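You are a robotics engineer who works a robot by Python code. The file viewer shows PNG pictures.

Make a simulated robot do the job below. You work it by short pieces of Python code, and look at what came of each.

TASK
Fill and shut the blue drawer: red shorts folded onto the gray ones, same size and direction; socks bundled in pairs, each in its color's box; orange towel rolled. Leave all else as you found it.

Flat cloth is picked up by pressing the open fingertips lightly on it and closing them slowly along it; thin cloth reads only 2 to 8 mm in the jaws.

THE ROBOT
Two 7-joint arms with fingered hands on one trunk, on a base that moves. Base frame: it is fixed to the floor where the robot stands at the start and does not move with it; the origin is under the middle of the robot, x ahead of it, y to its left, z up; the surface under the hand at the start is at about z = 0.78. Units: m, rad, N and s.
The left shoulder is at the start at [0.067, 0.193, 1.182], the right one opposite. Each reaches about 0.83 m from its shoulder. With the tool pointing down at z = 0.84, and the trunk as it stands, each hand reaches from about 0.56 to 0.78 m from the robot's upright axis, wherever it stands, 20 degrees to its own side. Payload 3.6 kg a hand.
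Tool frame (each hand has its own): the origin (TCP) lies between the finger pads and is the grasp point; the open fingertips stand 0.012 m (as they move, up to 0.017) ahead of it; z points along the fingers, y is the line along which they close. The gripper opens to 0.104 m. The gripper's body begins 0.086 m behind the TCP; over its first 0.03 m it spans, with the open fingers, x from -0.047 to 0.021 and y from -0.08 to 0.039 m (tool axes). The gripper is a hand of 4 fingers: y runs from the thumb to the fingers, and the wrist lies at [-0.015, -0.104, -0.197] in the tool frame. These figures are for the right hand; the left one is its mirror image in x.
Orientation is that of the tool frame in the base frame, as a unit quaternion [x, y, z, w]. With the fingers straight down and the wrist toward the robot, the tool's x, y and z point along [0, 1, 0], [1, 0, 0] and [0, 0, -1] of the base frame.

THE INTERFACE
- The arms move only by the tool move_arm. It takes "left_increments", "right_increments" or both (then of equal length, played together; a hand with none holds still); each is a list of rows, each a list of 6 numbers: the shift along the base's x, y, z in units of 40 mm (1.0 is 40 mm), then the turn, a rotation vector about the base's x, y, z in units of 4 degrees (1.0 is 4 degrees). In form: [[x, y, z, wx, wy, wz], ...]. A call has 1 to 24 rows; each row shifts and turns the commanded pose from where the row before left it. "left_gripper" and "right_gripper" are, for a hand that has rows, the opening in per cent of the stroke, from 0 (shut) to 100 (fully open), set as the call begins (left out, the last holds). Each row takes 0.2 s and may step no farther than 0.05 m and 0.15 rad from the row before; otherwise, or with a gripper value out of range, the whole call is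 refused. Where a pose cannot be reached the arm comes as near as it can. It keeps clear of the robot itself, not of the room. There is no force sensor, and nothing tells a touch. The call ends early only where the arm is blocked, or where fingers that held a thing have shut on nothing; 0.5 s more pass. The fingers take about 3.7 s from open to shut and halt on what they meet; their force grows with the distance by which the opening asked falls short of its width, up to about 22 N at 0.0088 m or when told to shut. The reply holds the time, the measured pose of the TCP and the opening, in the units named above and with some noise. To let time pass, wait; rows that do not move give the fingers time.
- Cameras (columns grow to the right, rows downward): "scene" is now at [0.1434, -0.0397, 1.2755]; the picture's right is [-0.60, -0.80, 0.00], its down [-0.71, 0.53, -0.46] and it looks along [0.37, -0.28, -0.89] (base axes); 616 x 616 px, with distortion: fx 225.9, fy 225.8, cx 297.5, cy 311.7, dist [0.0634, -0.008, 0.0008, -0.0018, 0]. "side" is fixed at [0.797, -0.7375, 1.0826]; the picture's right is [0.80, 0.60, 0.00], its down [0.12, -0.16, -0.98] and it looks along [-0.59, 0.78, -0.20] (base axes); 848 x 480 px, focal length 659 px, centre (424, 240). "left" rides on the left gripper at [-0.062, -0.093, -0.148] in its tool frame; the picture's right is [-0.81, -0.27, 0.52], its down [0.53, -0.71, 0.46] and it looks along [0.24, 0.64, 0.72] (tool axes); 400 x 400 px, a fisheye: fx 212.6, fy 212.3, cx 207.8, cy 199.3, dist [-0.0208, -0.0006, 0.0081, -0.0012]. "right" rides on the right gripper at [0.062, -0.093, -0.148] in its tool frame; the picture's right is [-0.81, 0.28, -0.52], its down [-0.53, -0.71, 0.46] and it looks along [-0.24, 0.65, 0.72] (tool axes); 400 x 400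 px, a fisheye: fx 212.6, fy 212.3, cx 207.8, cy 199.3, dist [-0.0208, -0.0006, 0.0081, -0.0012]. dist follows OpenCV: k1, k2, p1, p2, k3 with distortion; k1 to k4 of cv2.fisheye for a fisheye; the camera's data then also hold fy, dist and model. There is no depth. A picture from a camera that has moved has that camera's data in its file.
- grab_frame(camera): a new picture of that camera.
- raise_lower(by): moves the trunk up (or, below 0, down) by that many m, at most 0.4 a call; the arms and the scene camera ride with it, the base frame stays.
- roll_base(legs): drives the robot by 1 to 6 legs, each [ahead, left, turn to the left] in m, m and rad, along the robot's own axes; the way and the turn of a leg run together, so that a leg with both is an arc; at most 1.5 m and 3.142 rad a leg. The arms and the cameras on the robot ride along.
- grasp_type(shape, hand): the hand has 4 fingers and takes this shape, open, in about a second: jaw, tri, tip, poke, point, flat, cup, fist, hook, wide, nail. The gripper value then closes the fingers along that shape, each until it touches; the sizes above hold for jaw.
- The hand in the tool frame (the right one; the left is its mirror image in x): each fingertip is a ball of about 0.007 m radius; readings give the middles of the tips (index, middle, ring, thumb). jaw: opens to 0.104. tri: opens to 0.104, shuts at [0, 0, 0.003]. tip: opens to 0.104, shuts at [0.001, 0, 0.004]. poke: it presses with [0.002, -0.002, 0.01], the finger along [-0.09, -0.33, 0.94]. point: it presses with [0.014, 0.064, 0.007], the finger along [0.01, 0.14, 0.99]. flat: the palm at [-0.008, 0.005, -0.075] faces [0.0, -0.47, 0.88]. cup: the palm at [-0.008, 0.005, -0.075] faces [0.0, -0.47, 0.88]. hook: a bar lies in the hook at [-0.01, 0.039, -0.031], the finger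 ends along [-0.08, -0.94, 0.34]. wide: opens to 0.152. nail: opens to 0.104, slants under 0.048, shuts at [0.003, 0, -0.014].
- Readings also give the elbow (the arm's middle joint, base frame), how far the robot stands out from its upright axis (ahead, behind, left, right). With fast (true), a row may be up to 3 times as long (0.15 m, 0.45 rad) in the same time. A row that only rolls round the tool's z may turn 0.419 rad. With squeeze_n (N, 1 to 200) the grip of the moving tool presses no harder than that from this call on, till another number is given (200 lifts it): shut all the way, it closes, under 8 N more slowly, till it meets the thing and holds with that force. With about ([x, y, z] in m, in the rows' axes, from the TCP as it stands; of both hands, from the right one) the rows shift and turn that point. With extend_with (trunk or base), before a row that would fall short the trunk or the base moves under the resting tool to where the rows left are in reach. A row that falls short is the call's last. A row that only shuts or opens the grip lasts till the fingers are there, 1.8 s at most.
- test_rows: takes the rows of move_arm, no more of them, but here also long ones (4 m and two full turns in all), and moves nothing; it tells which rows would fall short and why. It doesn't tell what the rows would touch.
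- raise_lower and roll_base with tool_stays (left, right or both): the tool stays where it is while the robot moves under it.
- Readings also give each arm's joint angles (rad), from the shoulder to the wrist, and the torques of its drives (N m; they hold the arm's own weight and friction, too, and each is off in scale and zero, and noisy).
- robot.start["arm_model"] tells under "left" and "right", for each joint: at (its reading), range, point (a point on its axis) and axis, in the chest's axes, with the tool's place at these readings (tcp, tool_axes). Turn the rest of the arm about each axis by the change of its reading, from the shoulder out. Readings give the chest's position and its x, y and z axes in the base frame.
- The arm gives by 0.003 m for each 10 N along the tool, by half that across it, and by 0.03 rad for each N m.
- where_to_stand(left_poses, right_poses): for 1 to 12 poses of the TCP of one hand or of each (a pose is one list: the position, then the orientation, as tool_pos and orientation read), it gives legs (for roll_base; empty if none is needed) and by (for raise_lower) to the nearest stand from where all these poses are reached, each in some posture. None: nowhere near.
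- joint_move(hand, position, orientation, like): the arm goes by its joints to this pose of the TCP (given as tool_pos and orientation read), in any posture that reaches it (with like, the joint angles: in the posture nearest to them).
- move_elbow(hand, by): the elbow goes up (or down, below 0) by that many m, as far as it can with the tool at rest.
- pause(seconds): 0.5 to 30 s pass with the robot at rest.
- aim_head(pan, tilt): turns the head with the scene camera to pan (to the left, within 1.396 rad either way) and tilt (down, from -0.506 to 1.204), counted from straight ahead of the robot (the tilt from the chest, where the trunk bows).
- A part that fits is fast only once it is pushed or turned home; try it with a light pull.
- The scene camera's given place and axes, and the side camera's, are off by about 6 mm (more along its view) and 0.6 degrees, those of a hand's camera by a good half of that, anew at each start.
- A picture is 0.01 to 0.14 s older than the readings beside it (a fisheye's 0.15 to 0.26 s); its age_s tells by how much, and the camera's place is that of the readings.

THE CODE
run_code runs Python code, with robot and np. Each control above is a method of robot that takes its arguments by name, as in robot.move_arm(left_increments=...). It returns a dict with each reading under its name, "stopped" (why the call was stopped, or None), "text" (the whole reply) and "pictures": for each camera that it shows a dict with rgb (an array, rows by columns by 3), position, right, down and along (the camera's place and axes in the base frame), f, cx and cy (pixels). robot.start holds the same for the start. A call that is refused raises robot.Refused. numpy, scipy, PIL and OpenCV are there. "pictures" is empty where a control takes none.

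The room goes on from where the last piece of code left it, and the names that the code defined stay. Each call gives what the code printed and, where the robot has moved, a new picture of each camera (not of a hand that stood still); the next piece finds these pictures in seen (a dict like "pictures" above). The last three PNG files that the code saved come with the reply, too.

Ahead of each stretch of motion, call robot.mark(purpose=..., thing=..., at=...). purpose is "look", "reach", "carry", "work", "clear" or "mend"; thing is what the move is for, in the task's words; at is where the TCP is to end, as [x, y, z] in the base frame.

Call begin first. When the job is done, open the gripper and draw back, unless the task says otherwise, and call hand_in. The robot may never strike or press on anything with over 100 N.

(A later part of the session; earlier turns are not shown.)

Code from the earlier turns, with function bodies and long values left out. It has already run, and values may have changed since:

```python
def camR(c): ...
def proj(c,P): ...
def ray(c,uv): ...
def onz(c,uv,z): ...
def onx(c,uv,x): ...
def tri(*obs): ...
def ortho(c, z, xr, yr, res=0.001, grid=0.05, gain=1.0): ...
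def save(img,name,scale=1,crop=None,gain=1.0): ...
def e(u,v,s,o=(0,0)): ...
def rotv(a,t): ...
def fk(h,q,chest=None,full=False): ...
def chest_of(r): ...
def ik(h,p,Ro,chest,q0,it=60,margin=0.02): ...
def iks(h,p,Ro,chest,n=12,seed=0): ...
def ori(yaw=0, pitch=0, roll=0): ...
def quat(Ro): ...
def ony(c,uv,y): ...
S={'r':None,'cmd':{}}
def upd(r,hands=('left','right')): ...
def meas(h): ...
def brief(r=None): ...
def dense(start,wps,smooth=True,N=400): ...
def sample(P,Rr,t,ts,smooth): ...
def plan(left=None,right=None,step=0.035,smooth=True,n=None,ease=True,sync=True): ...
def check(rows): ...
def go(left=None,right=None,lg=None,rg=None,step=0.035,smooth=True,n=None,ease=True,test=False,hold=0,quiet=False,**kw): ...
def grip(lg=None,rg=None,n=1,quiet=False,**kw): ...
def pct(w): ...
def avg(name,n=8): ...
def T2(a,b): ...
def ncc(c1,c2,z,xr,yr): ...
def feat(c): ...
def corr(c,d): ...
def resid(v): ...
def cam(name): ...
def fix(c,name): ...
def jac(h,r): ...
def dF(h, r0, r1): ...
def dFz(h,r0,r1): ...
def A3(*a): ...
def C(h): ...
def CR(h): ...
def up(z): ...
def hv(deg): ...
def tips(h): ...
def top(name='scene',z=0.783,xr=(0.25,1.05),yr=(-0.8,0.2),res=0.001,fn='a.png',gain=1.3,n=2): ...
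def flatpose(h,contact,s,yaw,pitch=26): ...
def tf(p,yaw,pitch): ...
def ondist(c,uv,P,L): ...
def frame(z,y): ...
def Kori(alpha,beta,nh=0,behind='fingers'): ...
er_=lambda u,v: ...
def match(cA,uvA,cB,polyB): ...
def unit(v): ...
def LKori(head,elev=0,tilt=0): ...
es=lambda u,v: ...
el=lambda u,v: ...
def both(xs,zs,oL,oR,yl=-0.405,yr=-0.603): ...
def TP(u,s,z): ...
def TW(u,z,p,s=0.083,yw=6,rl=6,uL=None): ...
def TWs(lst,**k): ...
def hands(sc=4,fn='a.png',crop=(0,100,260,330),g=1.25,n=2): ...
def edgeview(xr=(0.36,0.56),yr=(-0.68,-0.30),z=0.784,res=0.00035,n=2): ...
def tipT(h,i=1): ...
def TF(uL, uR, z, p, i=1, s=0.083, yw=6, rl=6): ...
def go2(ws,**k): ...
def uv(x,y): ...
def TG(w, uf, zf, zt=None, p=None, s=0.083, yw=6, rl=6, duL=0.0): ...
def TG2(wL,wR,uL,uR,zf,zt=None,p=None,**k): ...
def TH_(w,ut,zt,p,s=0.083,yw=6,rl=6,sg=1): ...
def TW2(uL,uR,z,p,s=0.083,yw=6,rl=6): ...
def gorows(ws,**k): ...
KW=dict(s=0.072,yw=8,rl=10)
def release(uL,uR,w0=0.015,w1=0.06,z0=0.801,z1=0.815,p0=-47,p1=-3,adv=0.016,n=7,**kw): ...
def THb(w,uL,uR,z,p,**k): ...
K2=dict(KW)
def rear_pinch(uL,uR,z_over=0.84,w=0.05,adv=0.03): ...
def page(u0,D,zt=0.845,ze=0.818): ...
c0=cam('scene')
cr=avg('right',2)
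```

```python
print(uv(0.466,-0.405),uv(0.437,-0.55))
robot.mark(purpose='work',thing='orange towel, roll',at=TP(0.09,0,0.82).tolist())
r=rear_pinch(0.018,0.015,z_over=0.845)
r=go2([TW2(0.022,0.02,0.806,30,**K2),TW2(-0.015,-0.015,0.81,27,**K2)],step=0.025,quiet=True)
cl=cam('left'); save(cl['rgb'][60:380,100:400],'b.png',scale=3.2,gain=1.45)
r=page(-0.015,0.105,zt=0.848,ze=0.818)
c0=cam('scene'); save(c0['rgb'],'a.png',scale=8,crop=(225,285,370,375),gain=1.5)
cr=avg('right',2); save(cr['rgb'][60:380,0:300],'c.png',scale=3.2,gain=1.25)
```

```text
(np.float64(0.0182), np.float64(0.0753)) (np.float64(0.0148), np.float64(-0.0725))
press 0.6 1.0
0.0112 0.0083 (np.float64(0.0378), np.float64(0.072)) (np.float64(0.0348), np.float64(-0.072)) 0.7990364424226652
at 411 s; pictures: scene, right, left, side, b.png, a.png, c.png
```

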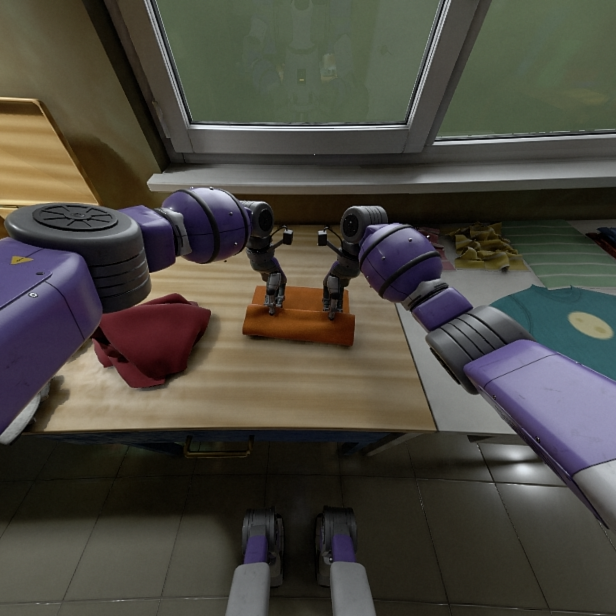

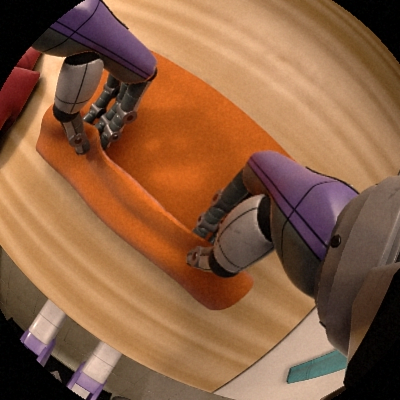

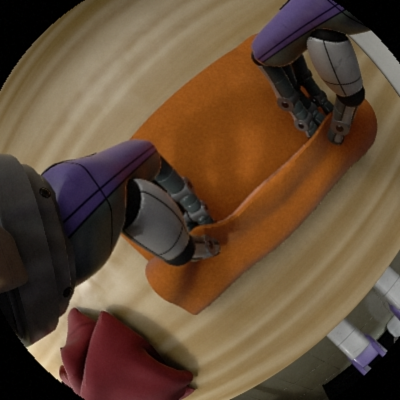

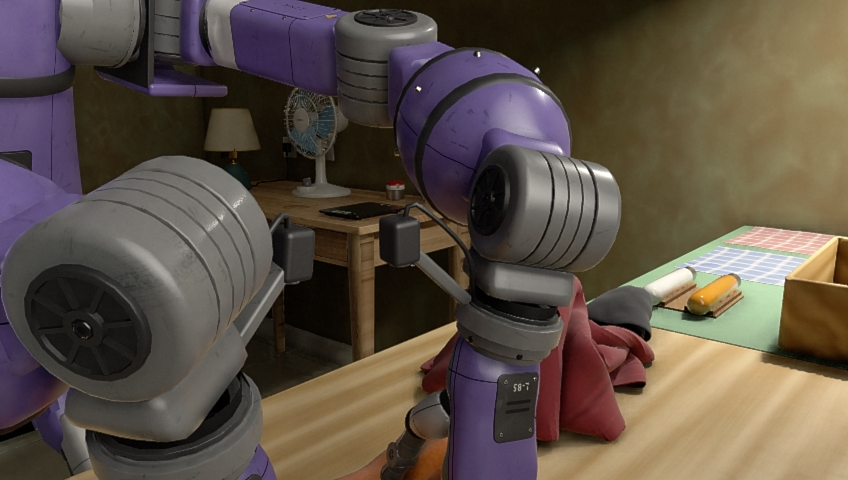

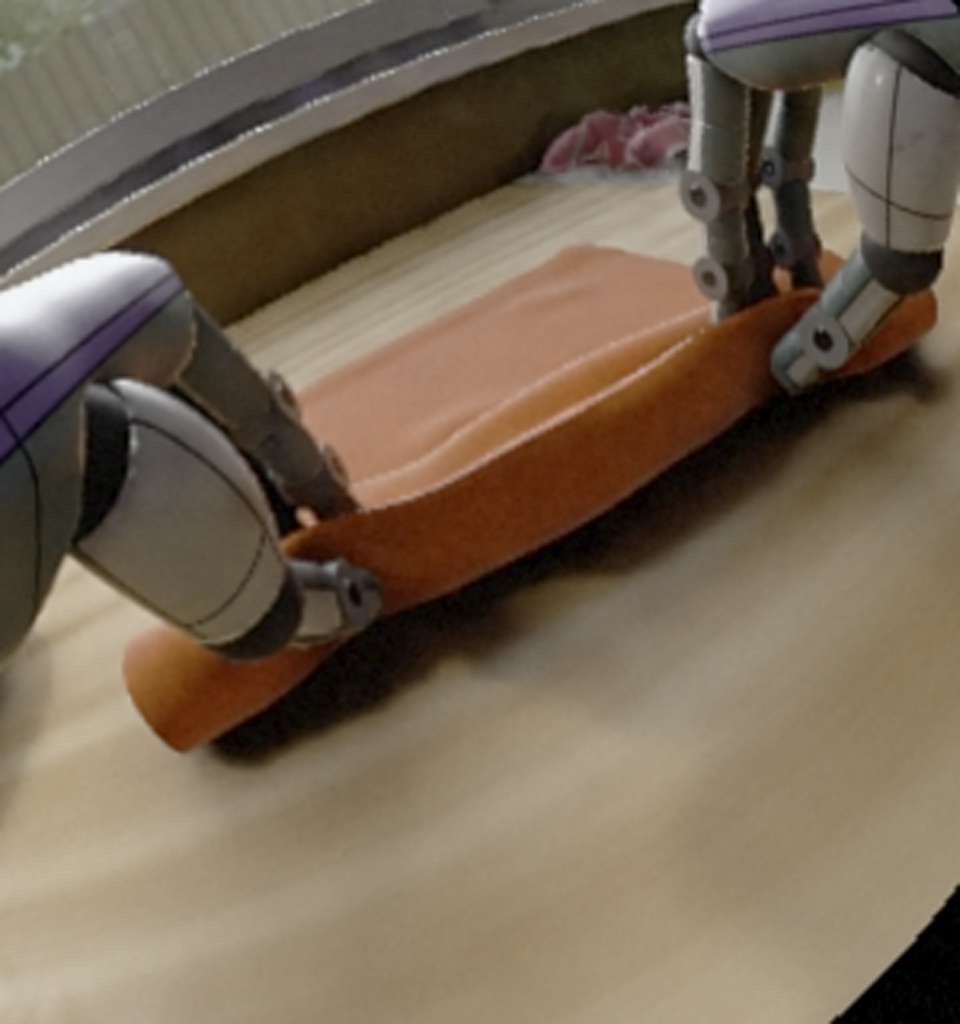

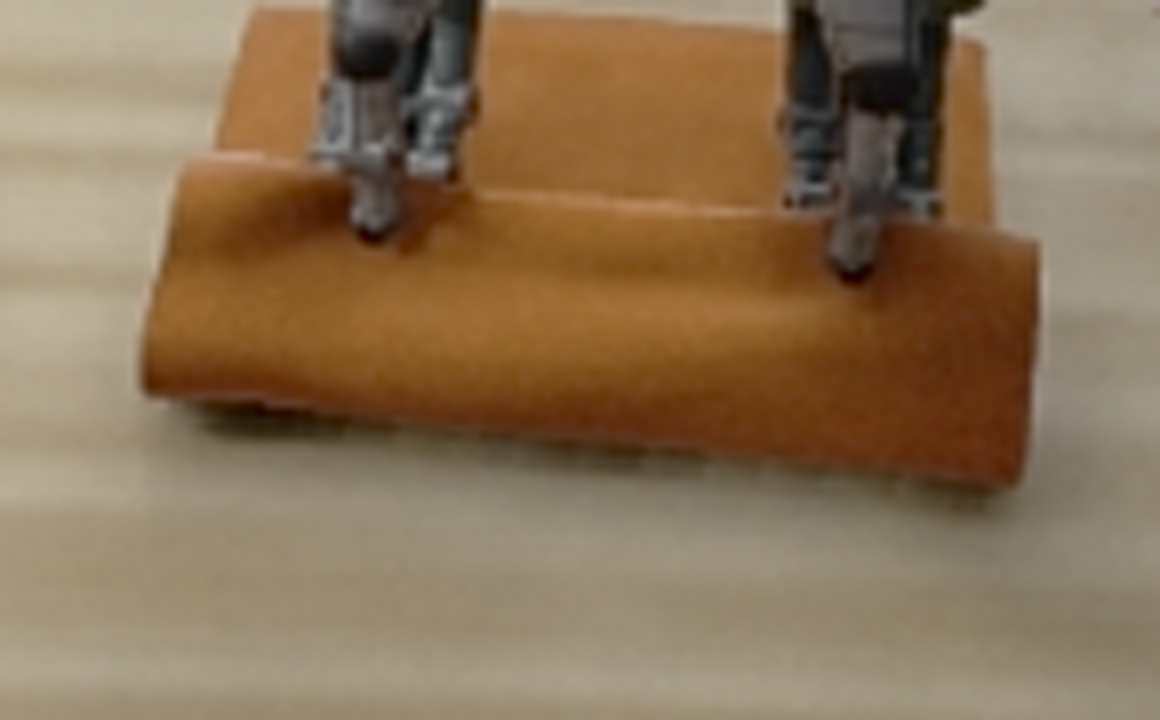

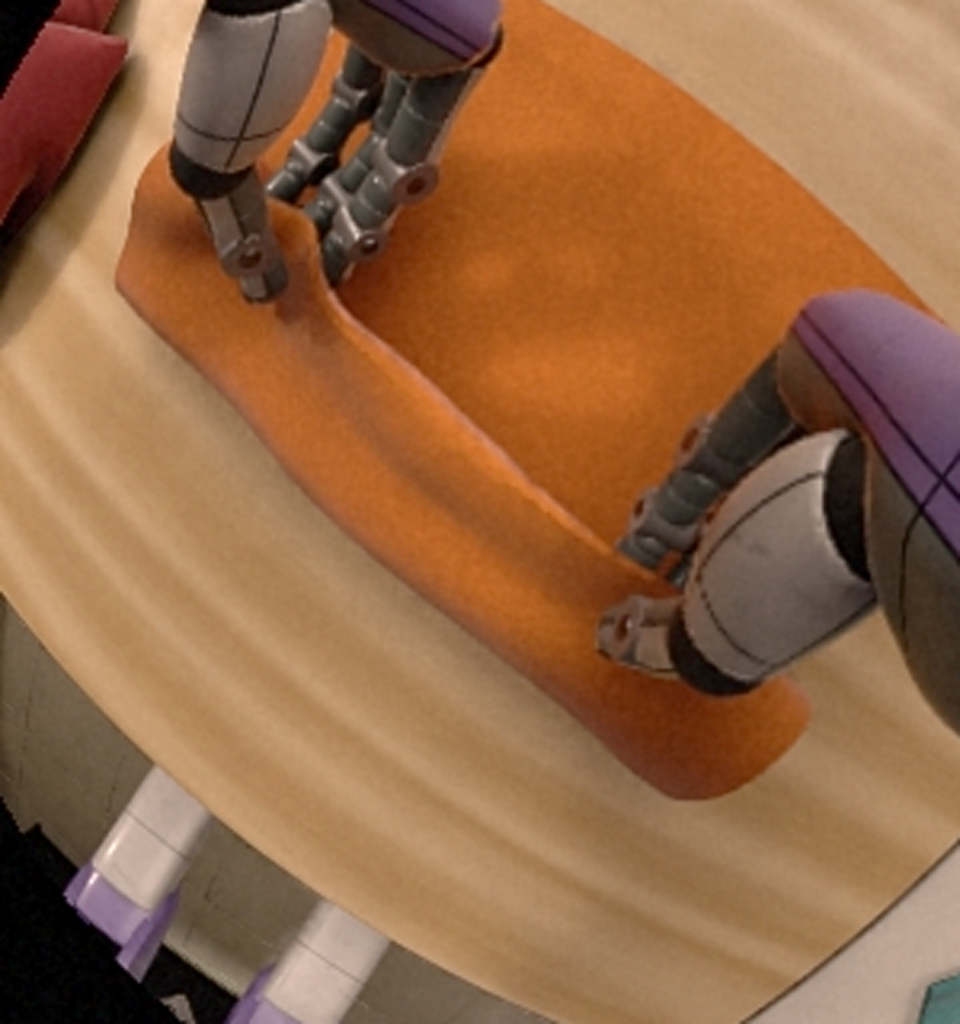

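```python
r=release(0.095,0.095,w0=0.009,w1=0.05,z0=0.806,z1=0.842,p1=-8,adv=0.009,n=6,**K2)
cr=avg('right',2); save(cr['rgb'][60:380,0:300],'c.png',scale=3.2,gain=1.25)
cl=avg('left',2); save(cl['rgb'][60:380,100:400],'b.png',scale=3.2,gain=1.45)
c=top('scene',0.795,(0.38,0.78),(-0.68,-0.28),0.0005,n=2)
```

```text
at 413 s; pictures: scene, right, left, side, c.png, b.png, a.png
```

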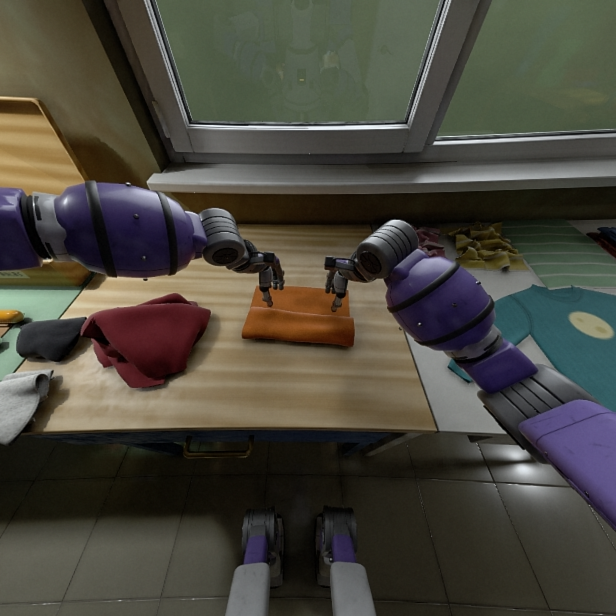

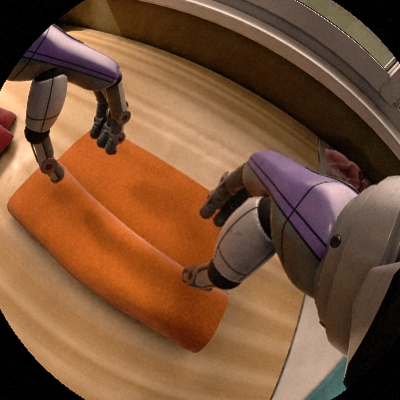

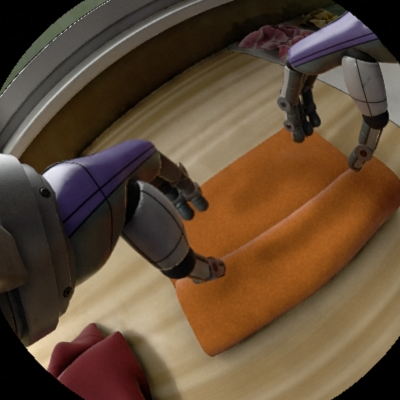

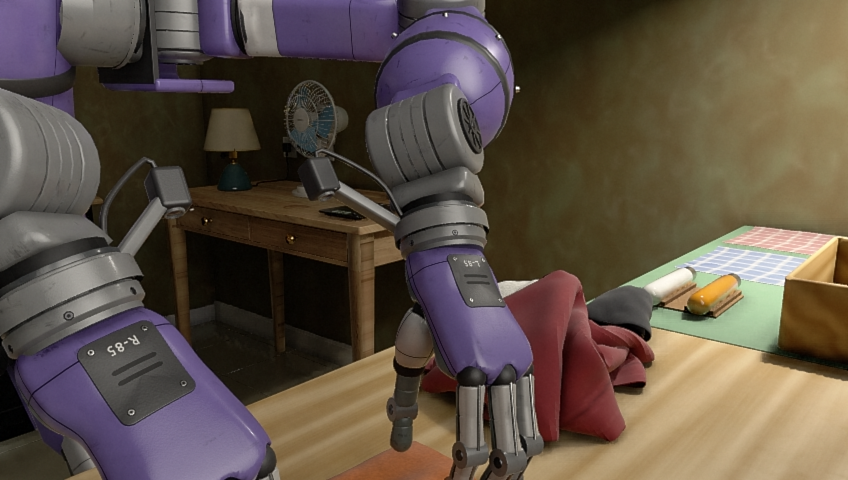

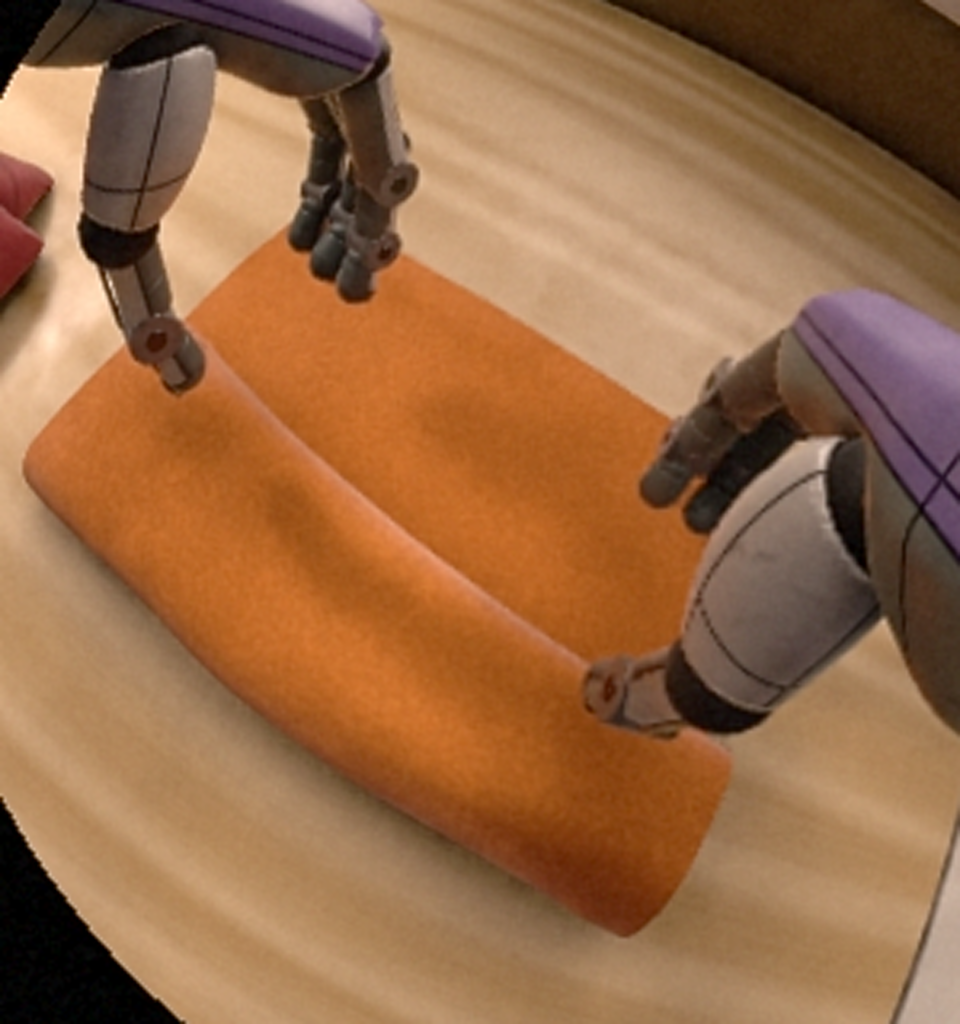

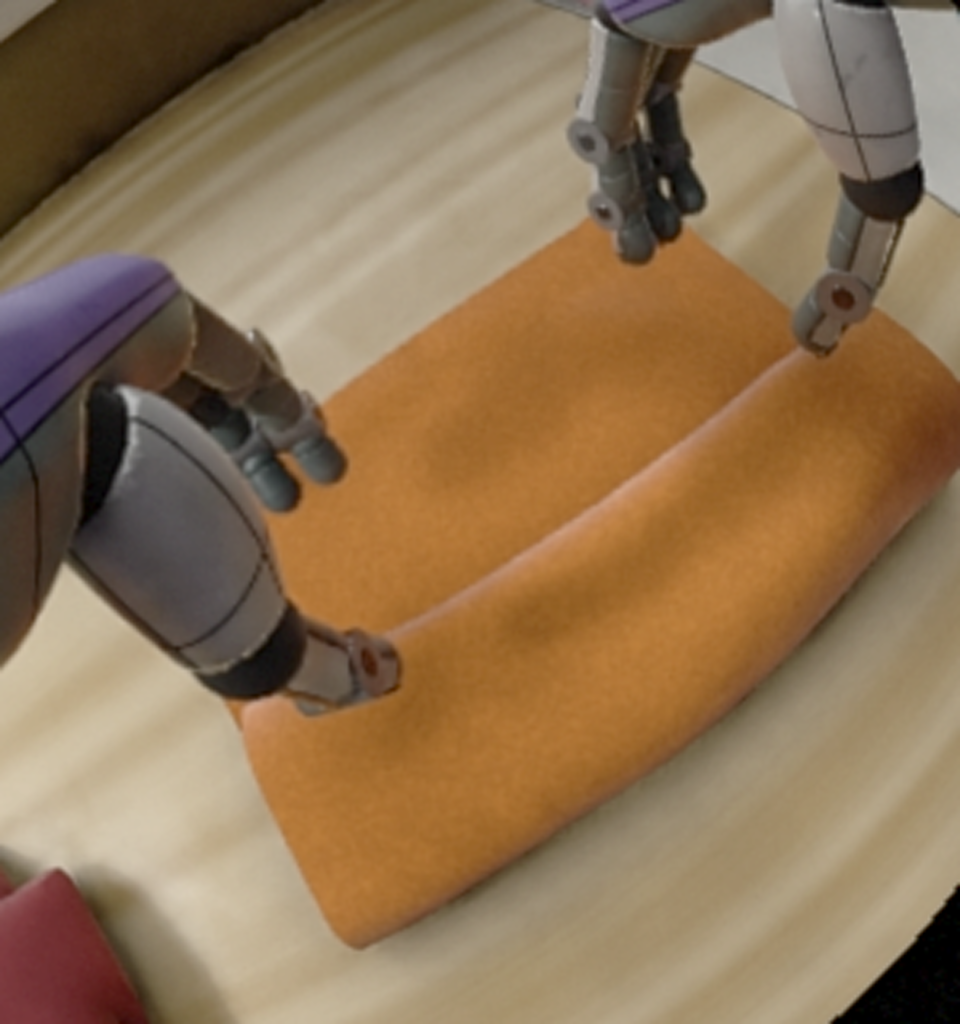

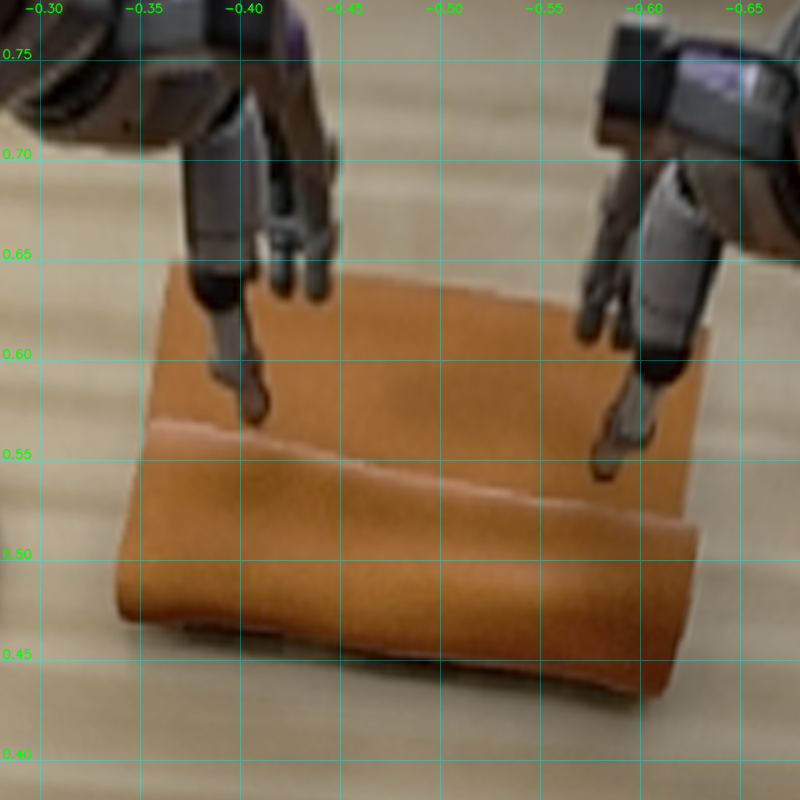

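```python
import inspect
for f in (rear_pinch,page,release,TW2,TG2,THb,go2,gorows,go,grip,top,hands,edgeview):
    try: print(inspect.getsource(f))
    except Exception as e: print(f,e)
print(meas('left'),meas('right'))
c=avg('scene',3); save(c['rgb'],'a.png',1.6)
```

```text
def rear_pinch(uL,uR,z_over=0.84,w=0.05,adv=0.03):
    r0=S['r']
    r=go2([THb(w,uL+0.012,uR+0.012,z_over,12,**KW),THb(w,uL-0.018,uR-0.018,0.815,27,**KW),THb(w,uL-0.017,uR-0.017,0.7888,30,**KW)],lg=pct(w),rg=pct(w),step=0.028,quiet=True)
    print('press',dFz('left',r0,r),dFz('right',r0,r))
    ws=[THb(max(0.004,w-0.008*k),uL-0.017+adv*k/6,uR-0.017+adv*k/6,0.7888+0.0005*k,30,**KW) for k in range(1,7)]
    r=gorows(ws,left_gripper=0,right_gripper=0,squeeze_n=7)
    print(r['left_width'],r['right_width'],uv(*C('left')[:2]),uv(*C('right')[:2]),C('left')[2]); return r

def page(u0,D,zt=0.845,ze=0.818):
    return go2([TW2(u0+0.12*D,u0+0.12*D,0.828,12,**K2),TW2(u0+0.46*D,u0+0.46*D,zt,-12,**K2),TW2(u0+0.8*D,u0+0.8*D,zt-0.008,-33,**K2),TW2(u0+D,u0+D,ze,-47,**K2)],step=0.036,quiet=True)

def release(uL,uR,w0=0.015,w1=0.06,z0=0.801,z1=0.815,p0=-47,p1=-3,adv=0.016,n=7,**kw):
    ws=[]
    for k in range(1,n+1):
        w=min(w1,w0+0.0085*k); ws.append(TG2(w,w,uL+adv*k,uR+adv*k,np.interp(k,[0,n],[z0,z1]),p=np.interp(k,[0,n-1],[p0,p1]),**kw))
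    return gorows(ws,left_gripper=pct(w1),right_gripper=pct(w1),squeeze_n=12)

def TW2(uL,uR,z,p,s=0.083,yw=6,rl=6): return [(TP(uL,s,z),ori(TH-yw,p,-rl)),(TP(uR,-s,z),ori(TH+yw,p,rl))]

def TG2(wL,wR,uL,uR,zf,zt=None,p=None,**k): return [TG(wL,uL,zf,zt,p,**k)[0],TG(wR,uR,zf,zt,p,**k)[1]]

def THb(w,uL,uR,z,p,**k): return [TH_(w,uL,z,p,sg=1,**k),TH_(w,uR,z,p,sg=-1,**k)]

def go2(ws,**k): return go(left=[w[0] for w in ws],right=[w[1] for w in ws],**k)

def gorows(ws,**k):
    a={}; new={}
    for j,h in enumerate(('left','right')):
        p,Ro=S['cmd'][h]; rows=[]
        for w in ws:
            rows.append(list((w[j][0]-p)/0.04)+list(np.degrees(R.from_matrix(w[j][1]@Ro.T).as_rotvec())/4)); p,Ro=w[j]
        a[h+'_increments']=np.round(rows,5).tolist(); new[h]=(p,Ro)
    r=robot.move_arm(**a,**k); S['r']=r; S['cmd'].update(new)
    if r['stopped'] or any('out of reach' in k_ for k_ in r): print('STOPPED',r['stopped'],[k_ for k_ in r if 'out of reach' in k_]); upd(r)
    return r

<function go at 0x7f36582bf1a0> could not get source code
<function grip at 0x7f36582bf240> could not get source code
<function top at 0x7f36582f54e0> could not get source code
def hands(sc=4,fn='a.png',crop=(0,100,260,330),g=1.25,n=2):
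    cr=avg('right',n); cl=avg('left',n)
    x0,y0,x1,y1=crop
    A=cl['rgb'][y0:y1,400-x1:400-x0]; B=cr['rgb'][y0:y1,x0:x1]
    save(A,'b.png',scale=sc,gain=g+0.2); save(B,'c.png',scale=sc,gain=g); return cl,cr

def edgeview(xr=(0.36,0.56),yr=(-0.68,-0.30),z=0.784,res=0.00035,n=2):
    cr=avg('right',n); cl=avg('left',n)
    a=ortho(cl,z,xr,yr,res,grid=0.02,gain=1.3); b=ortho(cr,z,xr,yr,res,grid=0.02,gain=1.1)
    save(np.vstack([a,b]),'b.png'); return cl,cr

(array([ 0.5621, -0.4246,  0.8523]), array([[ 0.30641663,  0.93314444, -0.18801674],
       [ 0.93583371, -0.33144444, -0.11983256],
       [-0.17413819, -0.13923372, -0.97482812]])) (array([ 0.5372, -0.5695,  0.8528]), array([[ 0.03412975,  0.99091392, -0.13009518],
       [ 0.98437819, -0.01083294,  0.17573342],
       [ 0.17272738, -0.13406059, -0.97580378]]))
at 413 s; pictures: a.png
```

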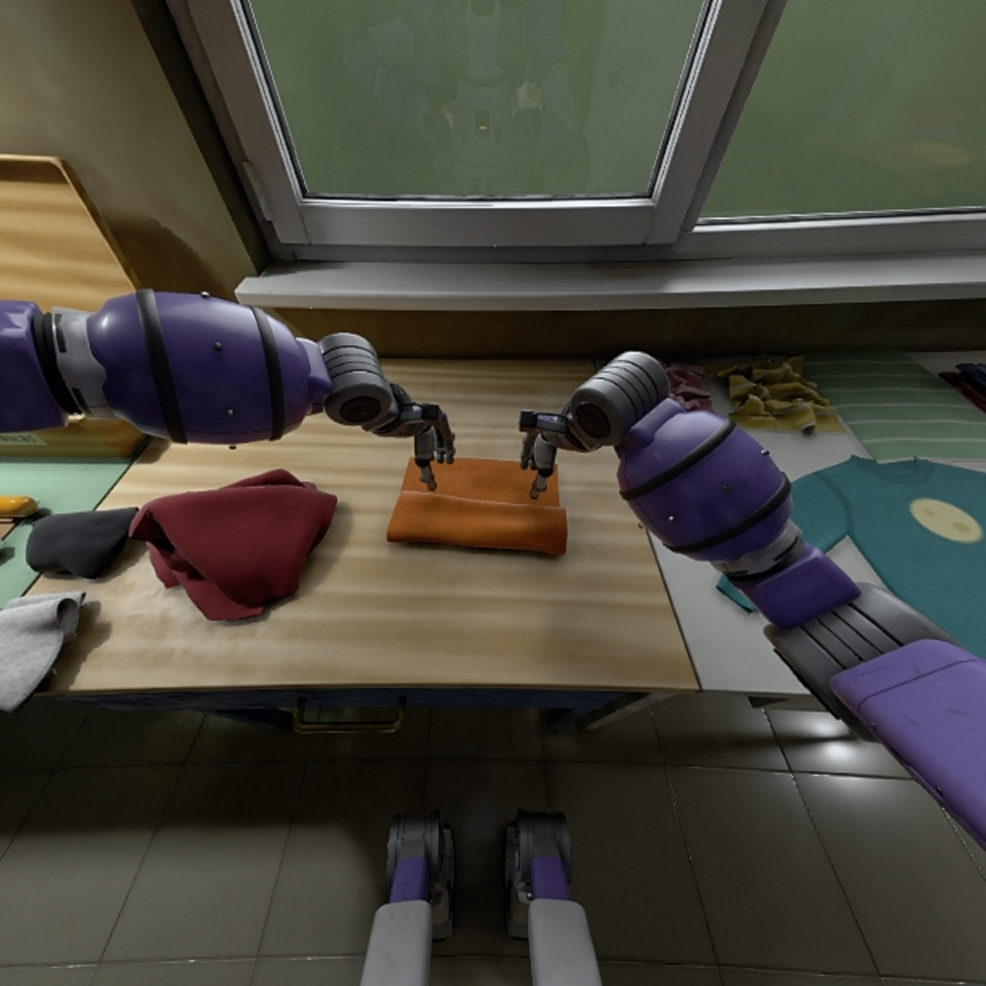

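```python
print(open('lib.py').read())
s=avg('side',3); save(s['rgb'],'a.png',1.5,gain=1.2)
top('scene',0.79,(0.35,0.75),(-0.72,-0.25),0.0006,'b.png',1.2,3)
```

```text
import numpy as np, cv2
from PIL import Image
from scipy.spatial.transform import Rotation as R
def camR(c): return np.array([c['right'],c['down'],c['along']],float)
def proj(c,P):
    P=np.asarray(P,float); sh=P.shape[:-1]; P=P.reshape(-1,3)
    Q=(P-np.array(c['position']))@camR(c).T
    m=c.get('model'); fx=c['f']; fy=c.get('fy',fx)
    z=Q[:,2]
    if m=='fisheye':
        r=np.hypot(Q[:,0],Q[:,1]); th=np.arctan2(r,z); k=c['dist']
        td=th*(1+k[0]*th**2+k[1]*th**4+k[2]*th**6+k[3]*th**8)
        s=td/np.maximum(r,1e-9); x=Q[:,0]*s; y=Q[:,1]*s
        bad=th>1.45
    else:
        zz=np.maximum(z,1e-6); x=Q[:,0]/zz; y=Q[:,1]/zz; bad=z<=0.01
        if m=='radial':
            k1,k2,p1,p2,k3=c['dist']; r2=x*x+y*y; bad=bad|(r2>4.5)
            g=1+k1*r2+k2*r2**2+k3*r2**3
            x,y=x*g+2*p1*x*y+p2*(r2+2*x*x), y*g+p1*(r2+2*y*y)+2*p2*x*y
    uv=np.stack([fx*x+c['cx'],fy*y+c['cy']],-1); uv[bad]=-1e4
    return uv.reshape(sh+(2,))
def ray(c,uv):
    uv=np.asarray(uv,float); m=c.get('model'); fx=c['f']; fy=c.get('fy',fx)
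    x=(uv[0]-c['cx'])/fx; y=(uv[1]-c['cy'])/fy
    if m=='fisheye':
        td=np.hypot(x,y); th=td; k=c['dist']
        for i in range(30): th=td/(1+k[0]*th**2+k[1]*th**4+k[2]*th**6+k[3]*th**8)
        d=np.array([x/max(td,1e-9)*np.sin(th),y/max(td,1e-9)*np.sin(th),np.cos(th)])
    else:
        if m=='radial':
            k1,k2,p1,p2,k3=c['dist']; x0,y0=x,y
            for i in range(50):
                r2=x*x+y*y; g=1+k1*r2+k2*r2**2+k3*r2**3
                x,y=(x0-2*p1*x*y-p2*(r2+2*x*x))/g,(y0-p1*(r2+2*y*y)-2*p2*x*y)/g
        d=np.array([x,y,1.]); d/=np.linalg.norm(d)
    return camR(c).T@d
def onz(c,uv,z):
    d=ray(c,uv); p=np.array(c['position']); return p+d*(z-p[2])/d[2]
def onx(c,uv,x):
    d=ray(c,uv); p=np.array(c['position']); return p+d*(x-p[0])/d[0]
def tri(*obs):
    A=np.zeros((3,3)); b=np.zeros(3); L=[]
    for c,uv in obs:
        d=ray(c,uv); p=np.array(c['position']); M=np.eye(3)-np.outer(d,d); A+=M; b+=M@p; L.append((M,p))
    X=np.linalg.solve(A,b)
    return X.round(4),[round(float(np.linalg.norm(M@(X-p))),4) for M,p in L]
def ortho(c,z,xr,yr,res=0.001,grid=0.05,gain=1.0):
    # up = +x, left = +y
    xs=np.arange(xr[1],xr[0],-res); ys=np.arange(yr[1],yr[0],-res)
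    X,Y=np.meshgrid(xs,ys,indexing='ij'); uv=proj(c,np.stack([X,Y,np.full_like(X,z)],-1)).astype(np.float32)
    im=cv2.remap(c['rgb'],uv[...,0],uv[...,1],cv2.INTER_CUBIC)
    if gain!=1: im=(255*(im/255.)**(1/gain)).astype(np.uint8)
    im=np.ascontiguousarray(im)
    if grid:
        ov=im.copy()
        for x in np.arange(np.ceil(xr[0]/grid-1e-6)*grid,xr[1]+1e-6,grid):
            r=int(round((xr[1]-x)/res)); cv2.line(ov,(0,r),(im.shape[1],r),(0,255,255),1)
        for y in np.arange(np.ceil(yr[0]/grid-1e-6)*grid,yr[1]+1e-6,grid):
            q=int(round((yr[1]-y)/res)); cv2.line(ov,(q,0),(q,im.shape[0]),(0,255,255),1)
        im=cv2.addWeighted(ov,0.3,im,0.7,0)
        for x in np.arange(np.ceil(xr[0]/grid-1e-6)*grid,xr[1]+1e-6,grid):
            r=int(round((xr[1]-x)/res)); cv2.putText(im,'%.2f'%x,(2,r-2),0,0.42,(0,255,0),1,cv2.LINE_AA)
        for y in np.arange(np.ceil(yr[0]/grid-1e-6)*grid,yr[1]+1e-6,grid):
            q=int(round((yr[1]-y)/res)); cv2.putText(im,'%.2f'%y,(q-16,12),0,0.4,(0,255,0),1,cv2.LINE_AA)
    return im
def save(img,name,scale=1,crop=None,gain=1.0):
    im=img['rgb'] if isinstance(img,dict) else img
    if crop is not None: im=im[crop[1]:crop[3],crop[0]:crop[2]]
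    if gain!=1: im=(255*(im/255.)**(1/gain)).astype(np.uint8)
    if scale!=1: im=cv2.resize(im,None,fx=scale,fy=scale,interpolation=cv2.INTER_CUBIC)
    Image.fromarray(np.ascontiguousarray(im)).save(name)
at 413 s; pictures: a.png, b.png
```

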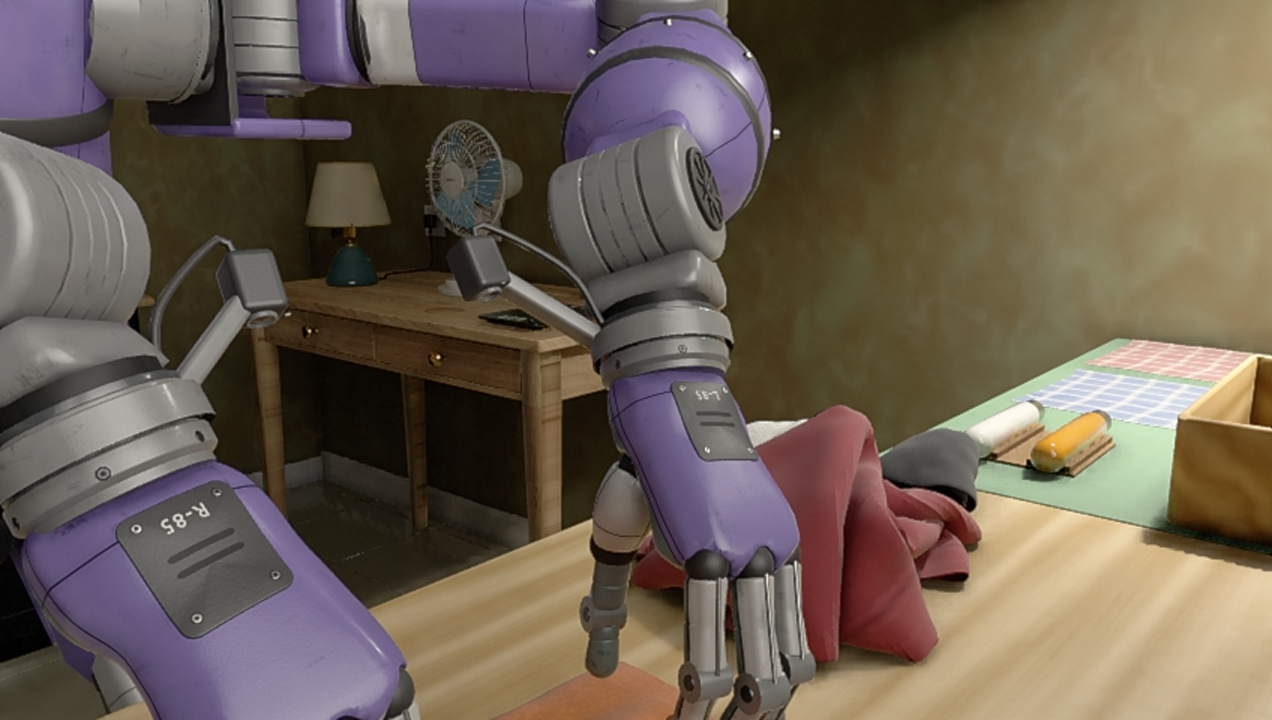

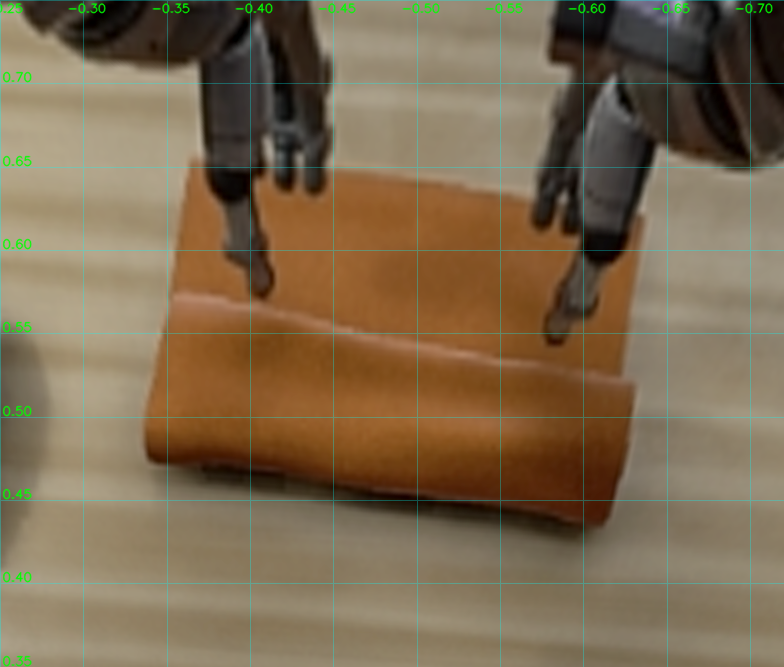

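```python
robot.mark(purpose='reach',thing='orange towel',at=list(map(float,TP(0.01,0,0.795))))
r=rear_pinch(0.016,0.018,z_over=0.845)
hands()
```

```text
press 0.3 -0.0
0.007 0.0102 (np.float64(0.0358), np.float64(0.072)) (np.float64(0.0378), np.float64(-0.072)) 0.7990364424226652
at 416 s; pictures: scene, right, left, side, b.png, c.png
```

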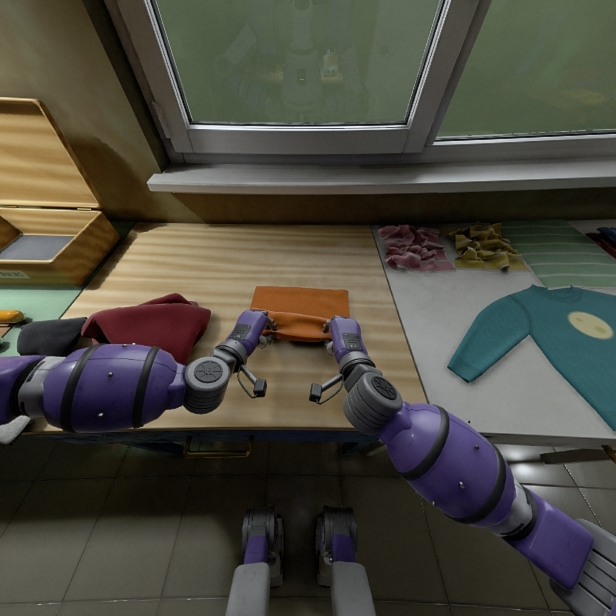

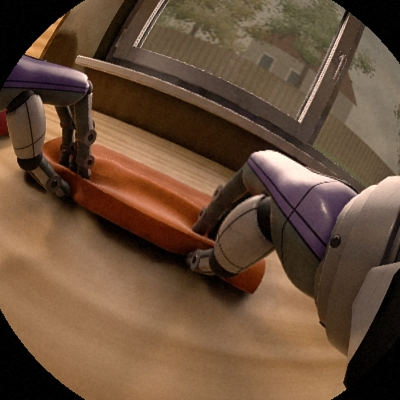

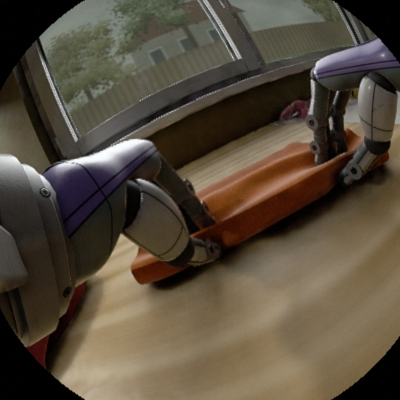

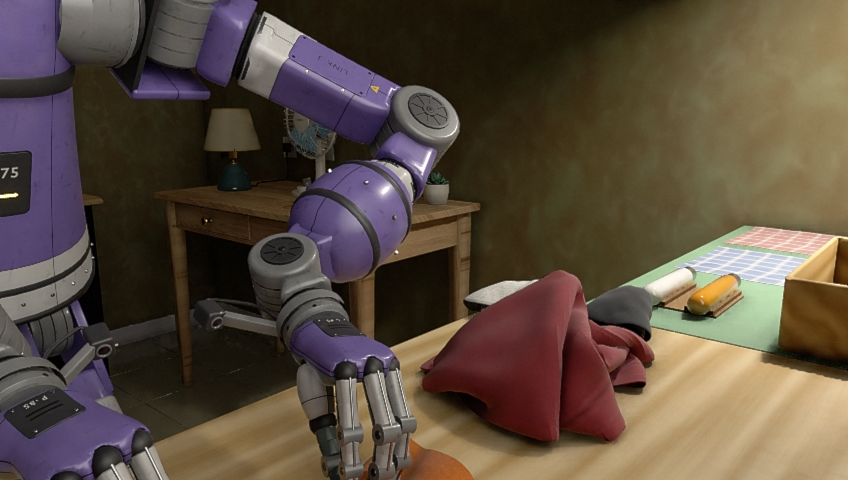

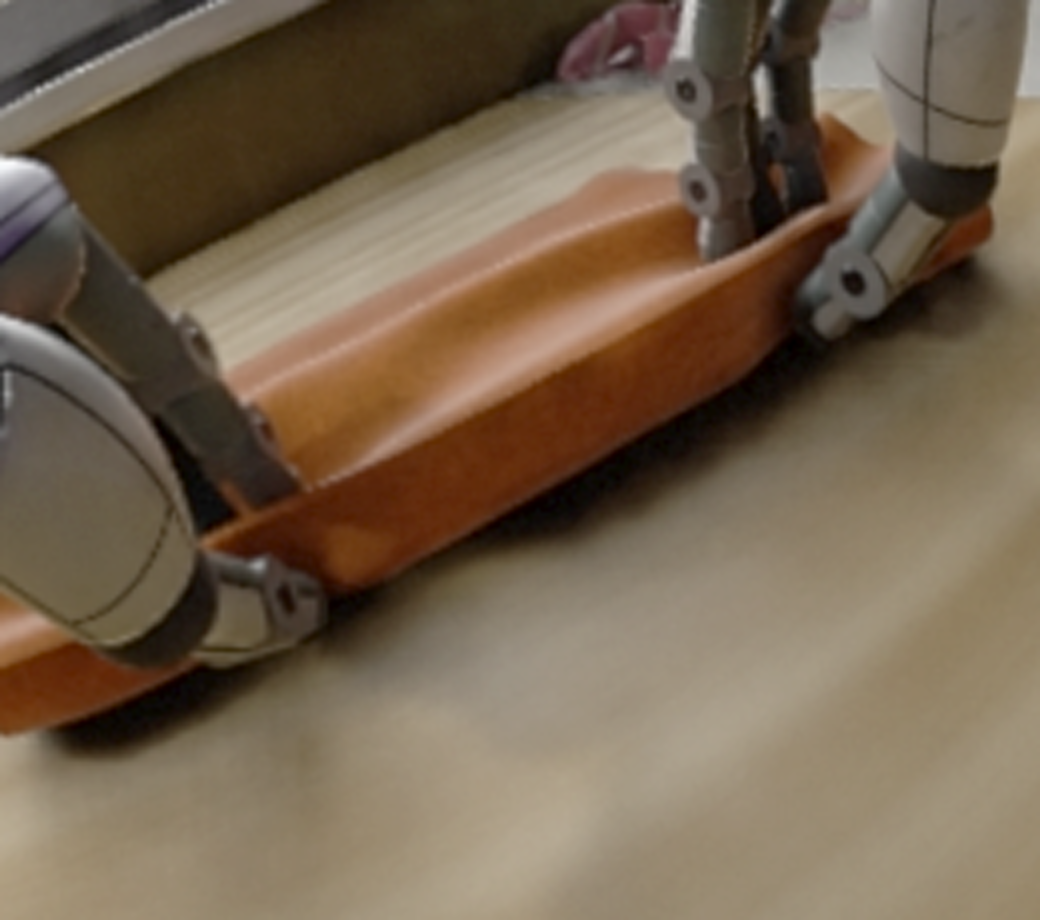

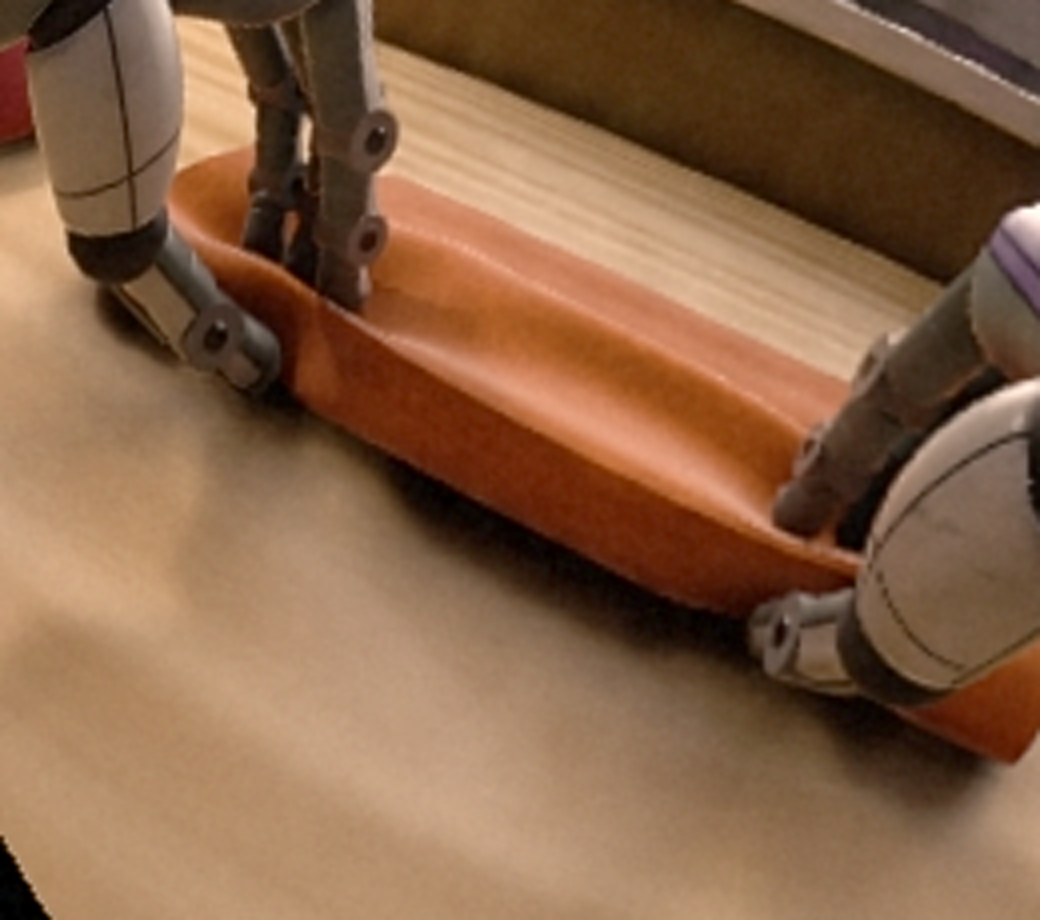

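```python
robot.mark(purpose='work',thing='orange towel',at=list(map(float,TP(0.09,0,0.818))))
r=go2([TW2(0.022,0.02,0.806,30,**K2),TW2(-0.015,-0.015,0.81,27,**K2)],step=0.025,quiet=True)
r=page(-0.015,0.105,zt=0.848,ze=0.818)
print(r['left_width'],r['right_width'])
hands(crop=(0,60,300,330),sc=3.5)
```

```text
0.0 0.0048
at 421 s; pictures: scene, right, left, side, b.png, c.png
```

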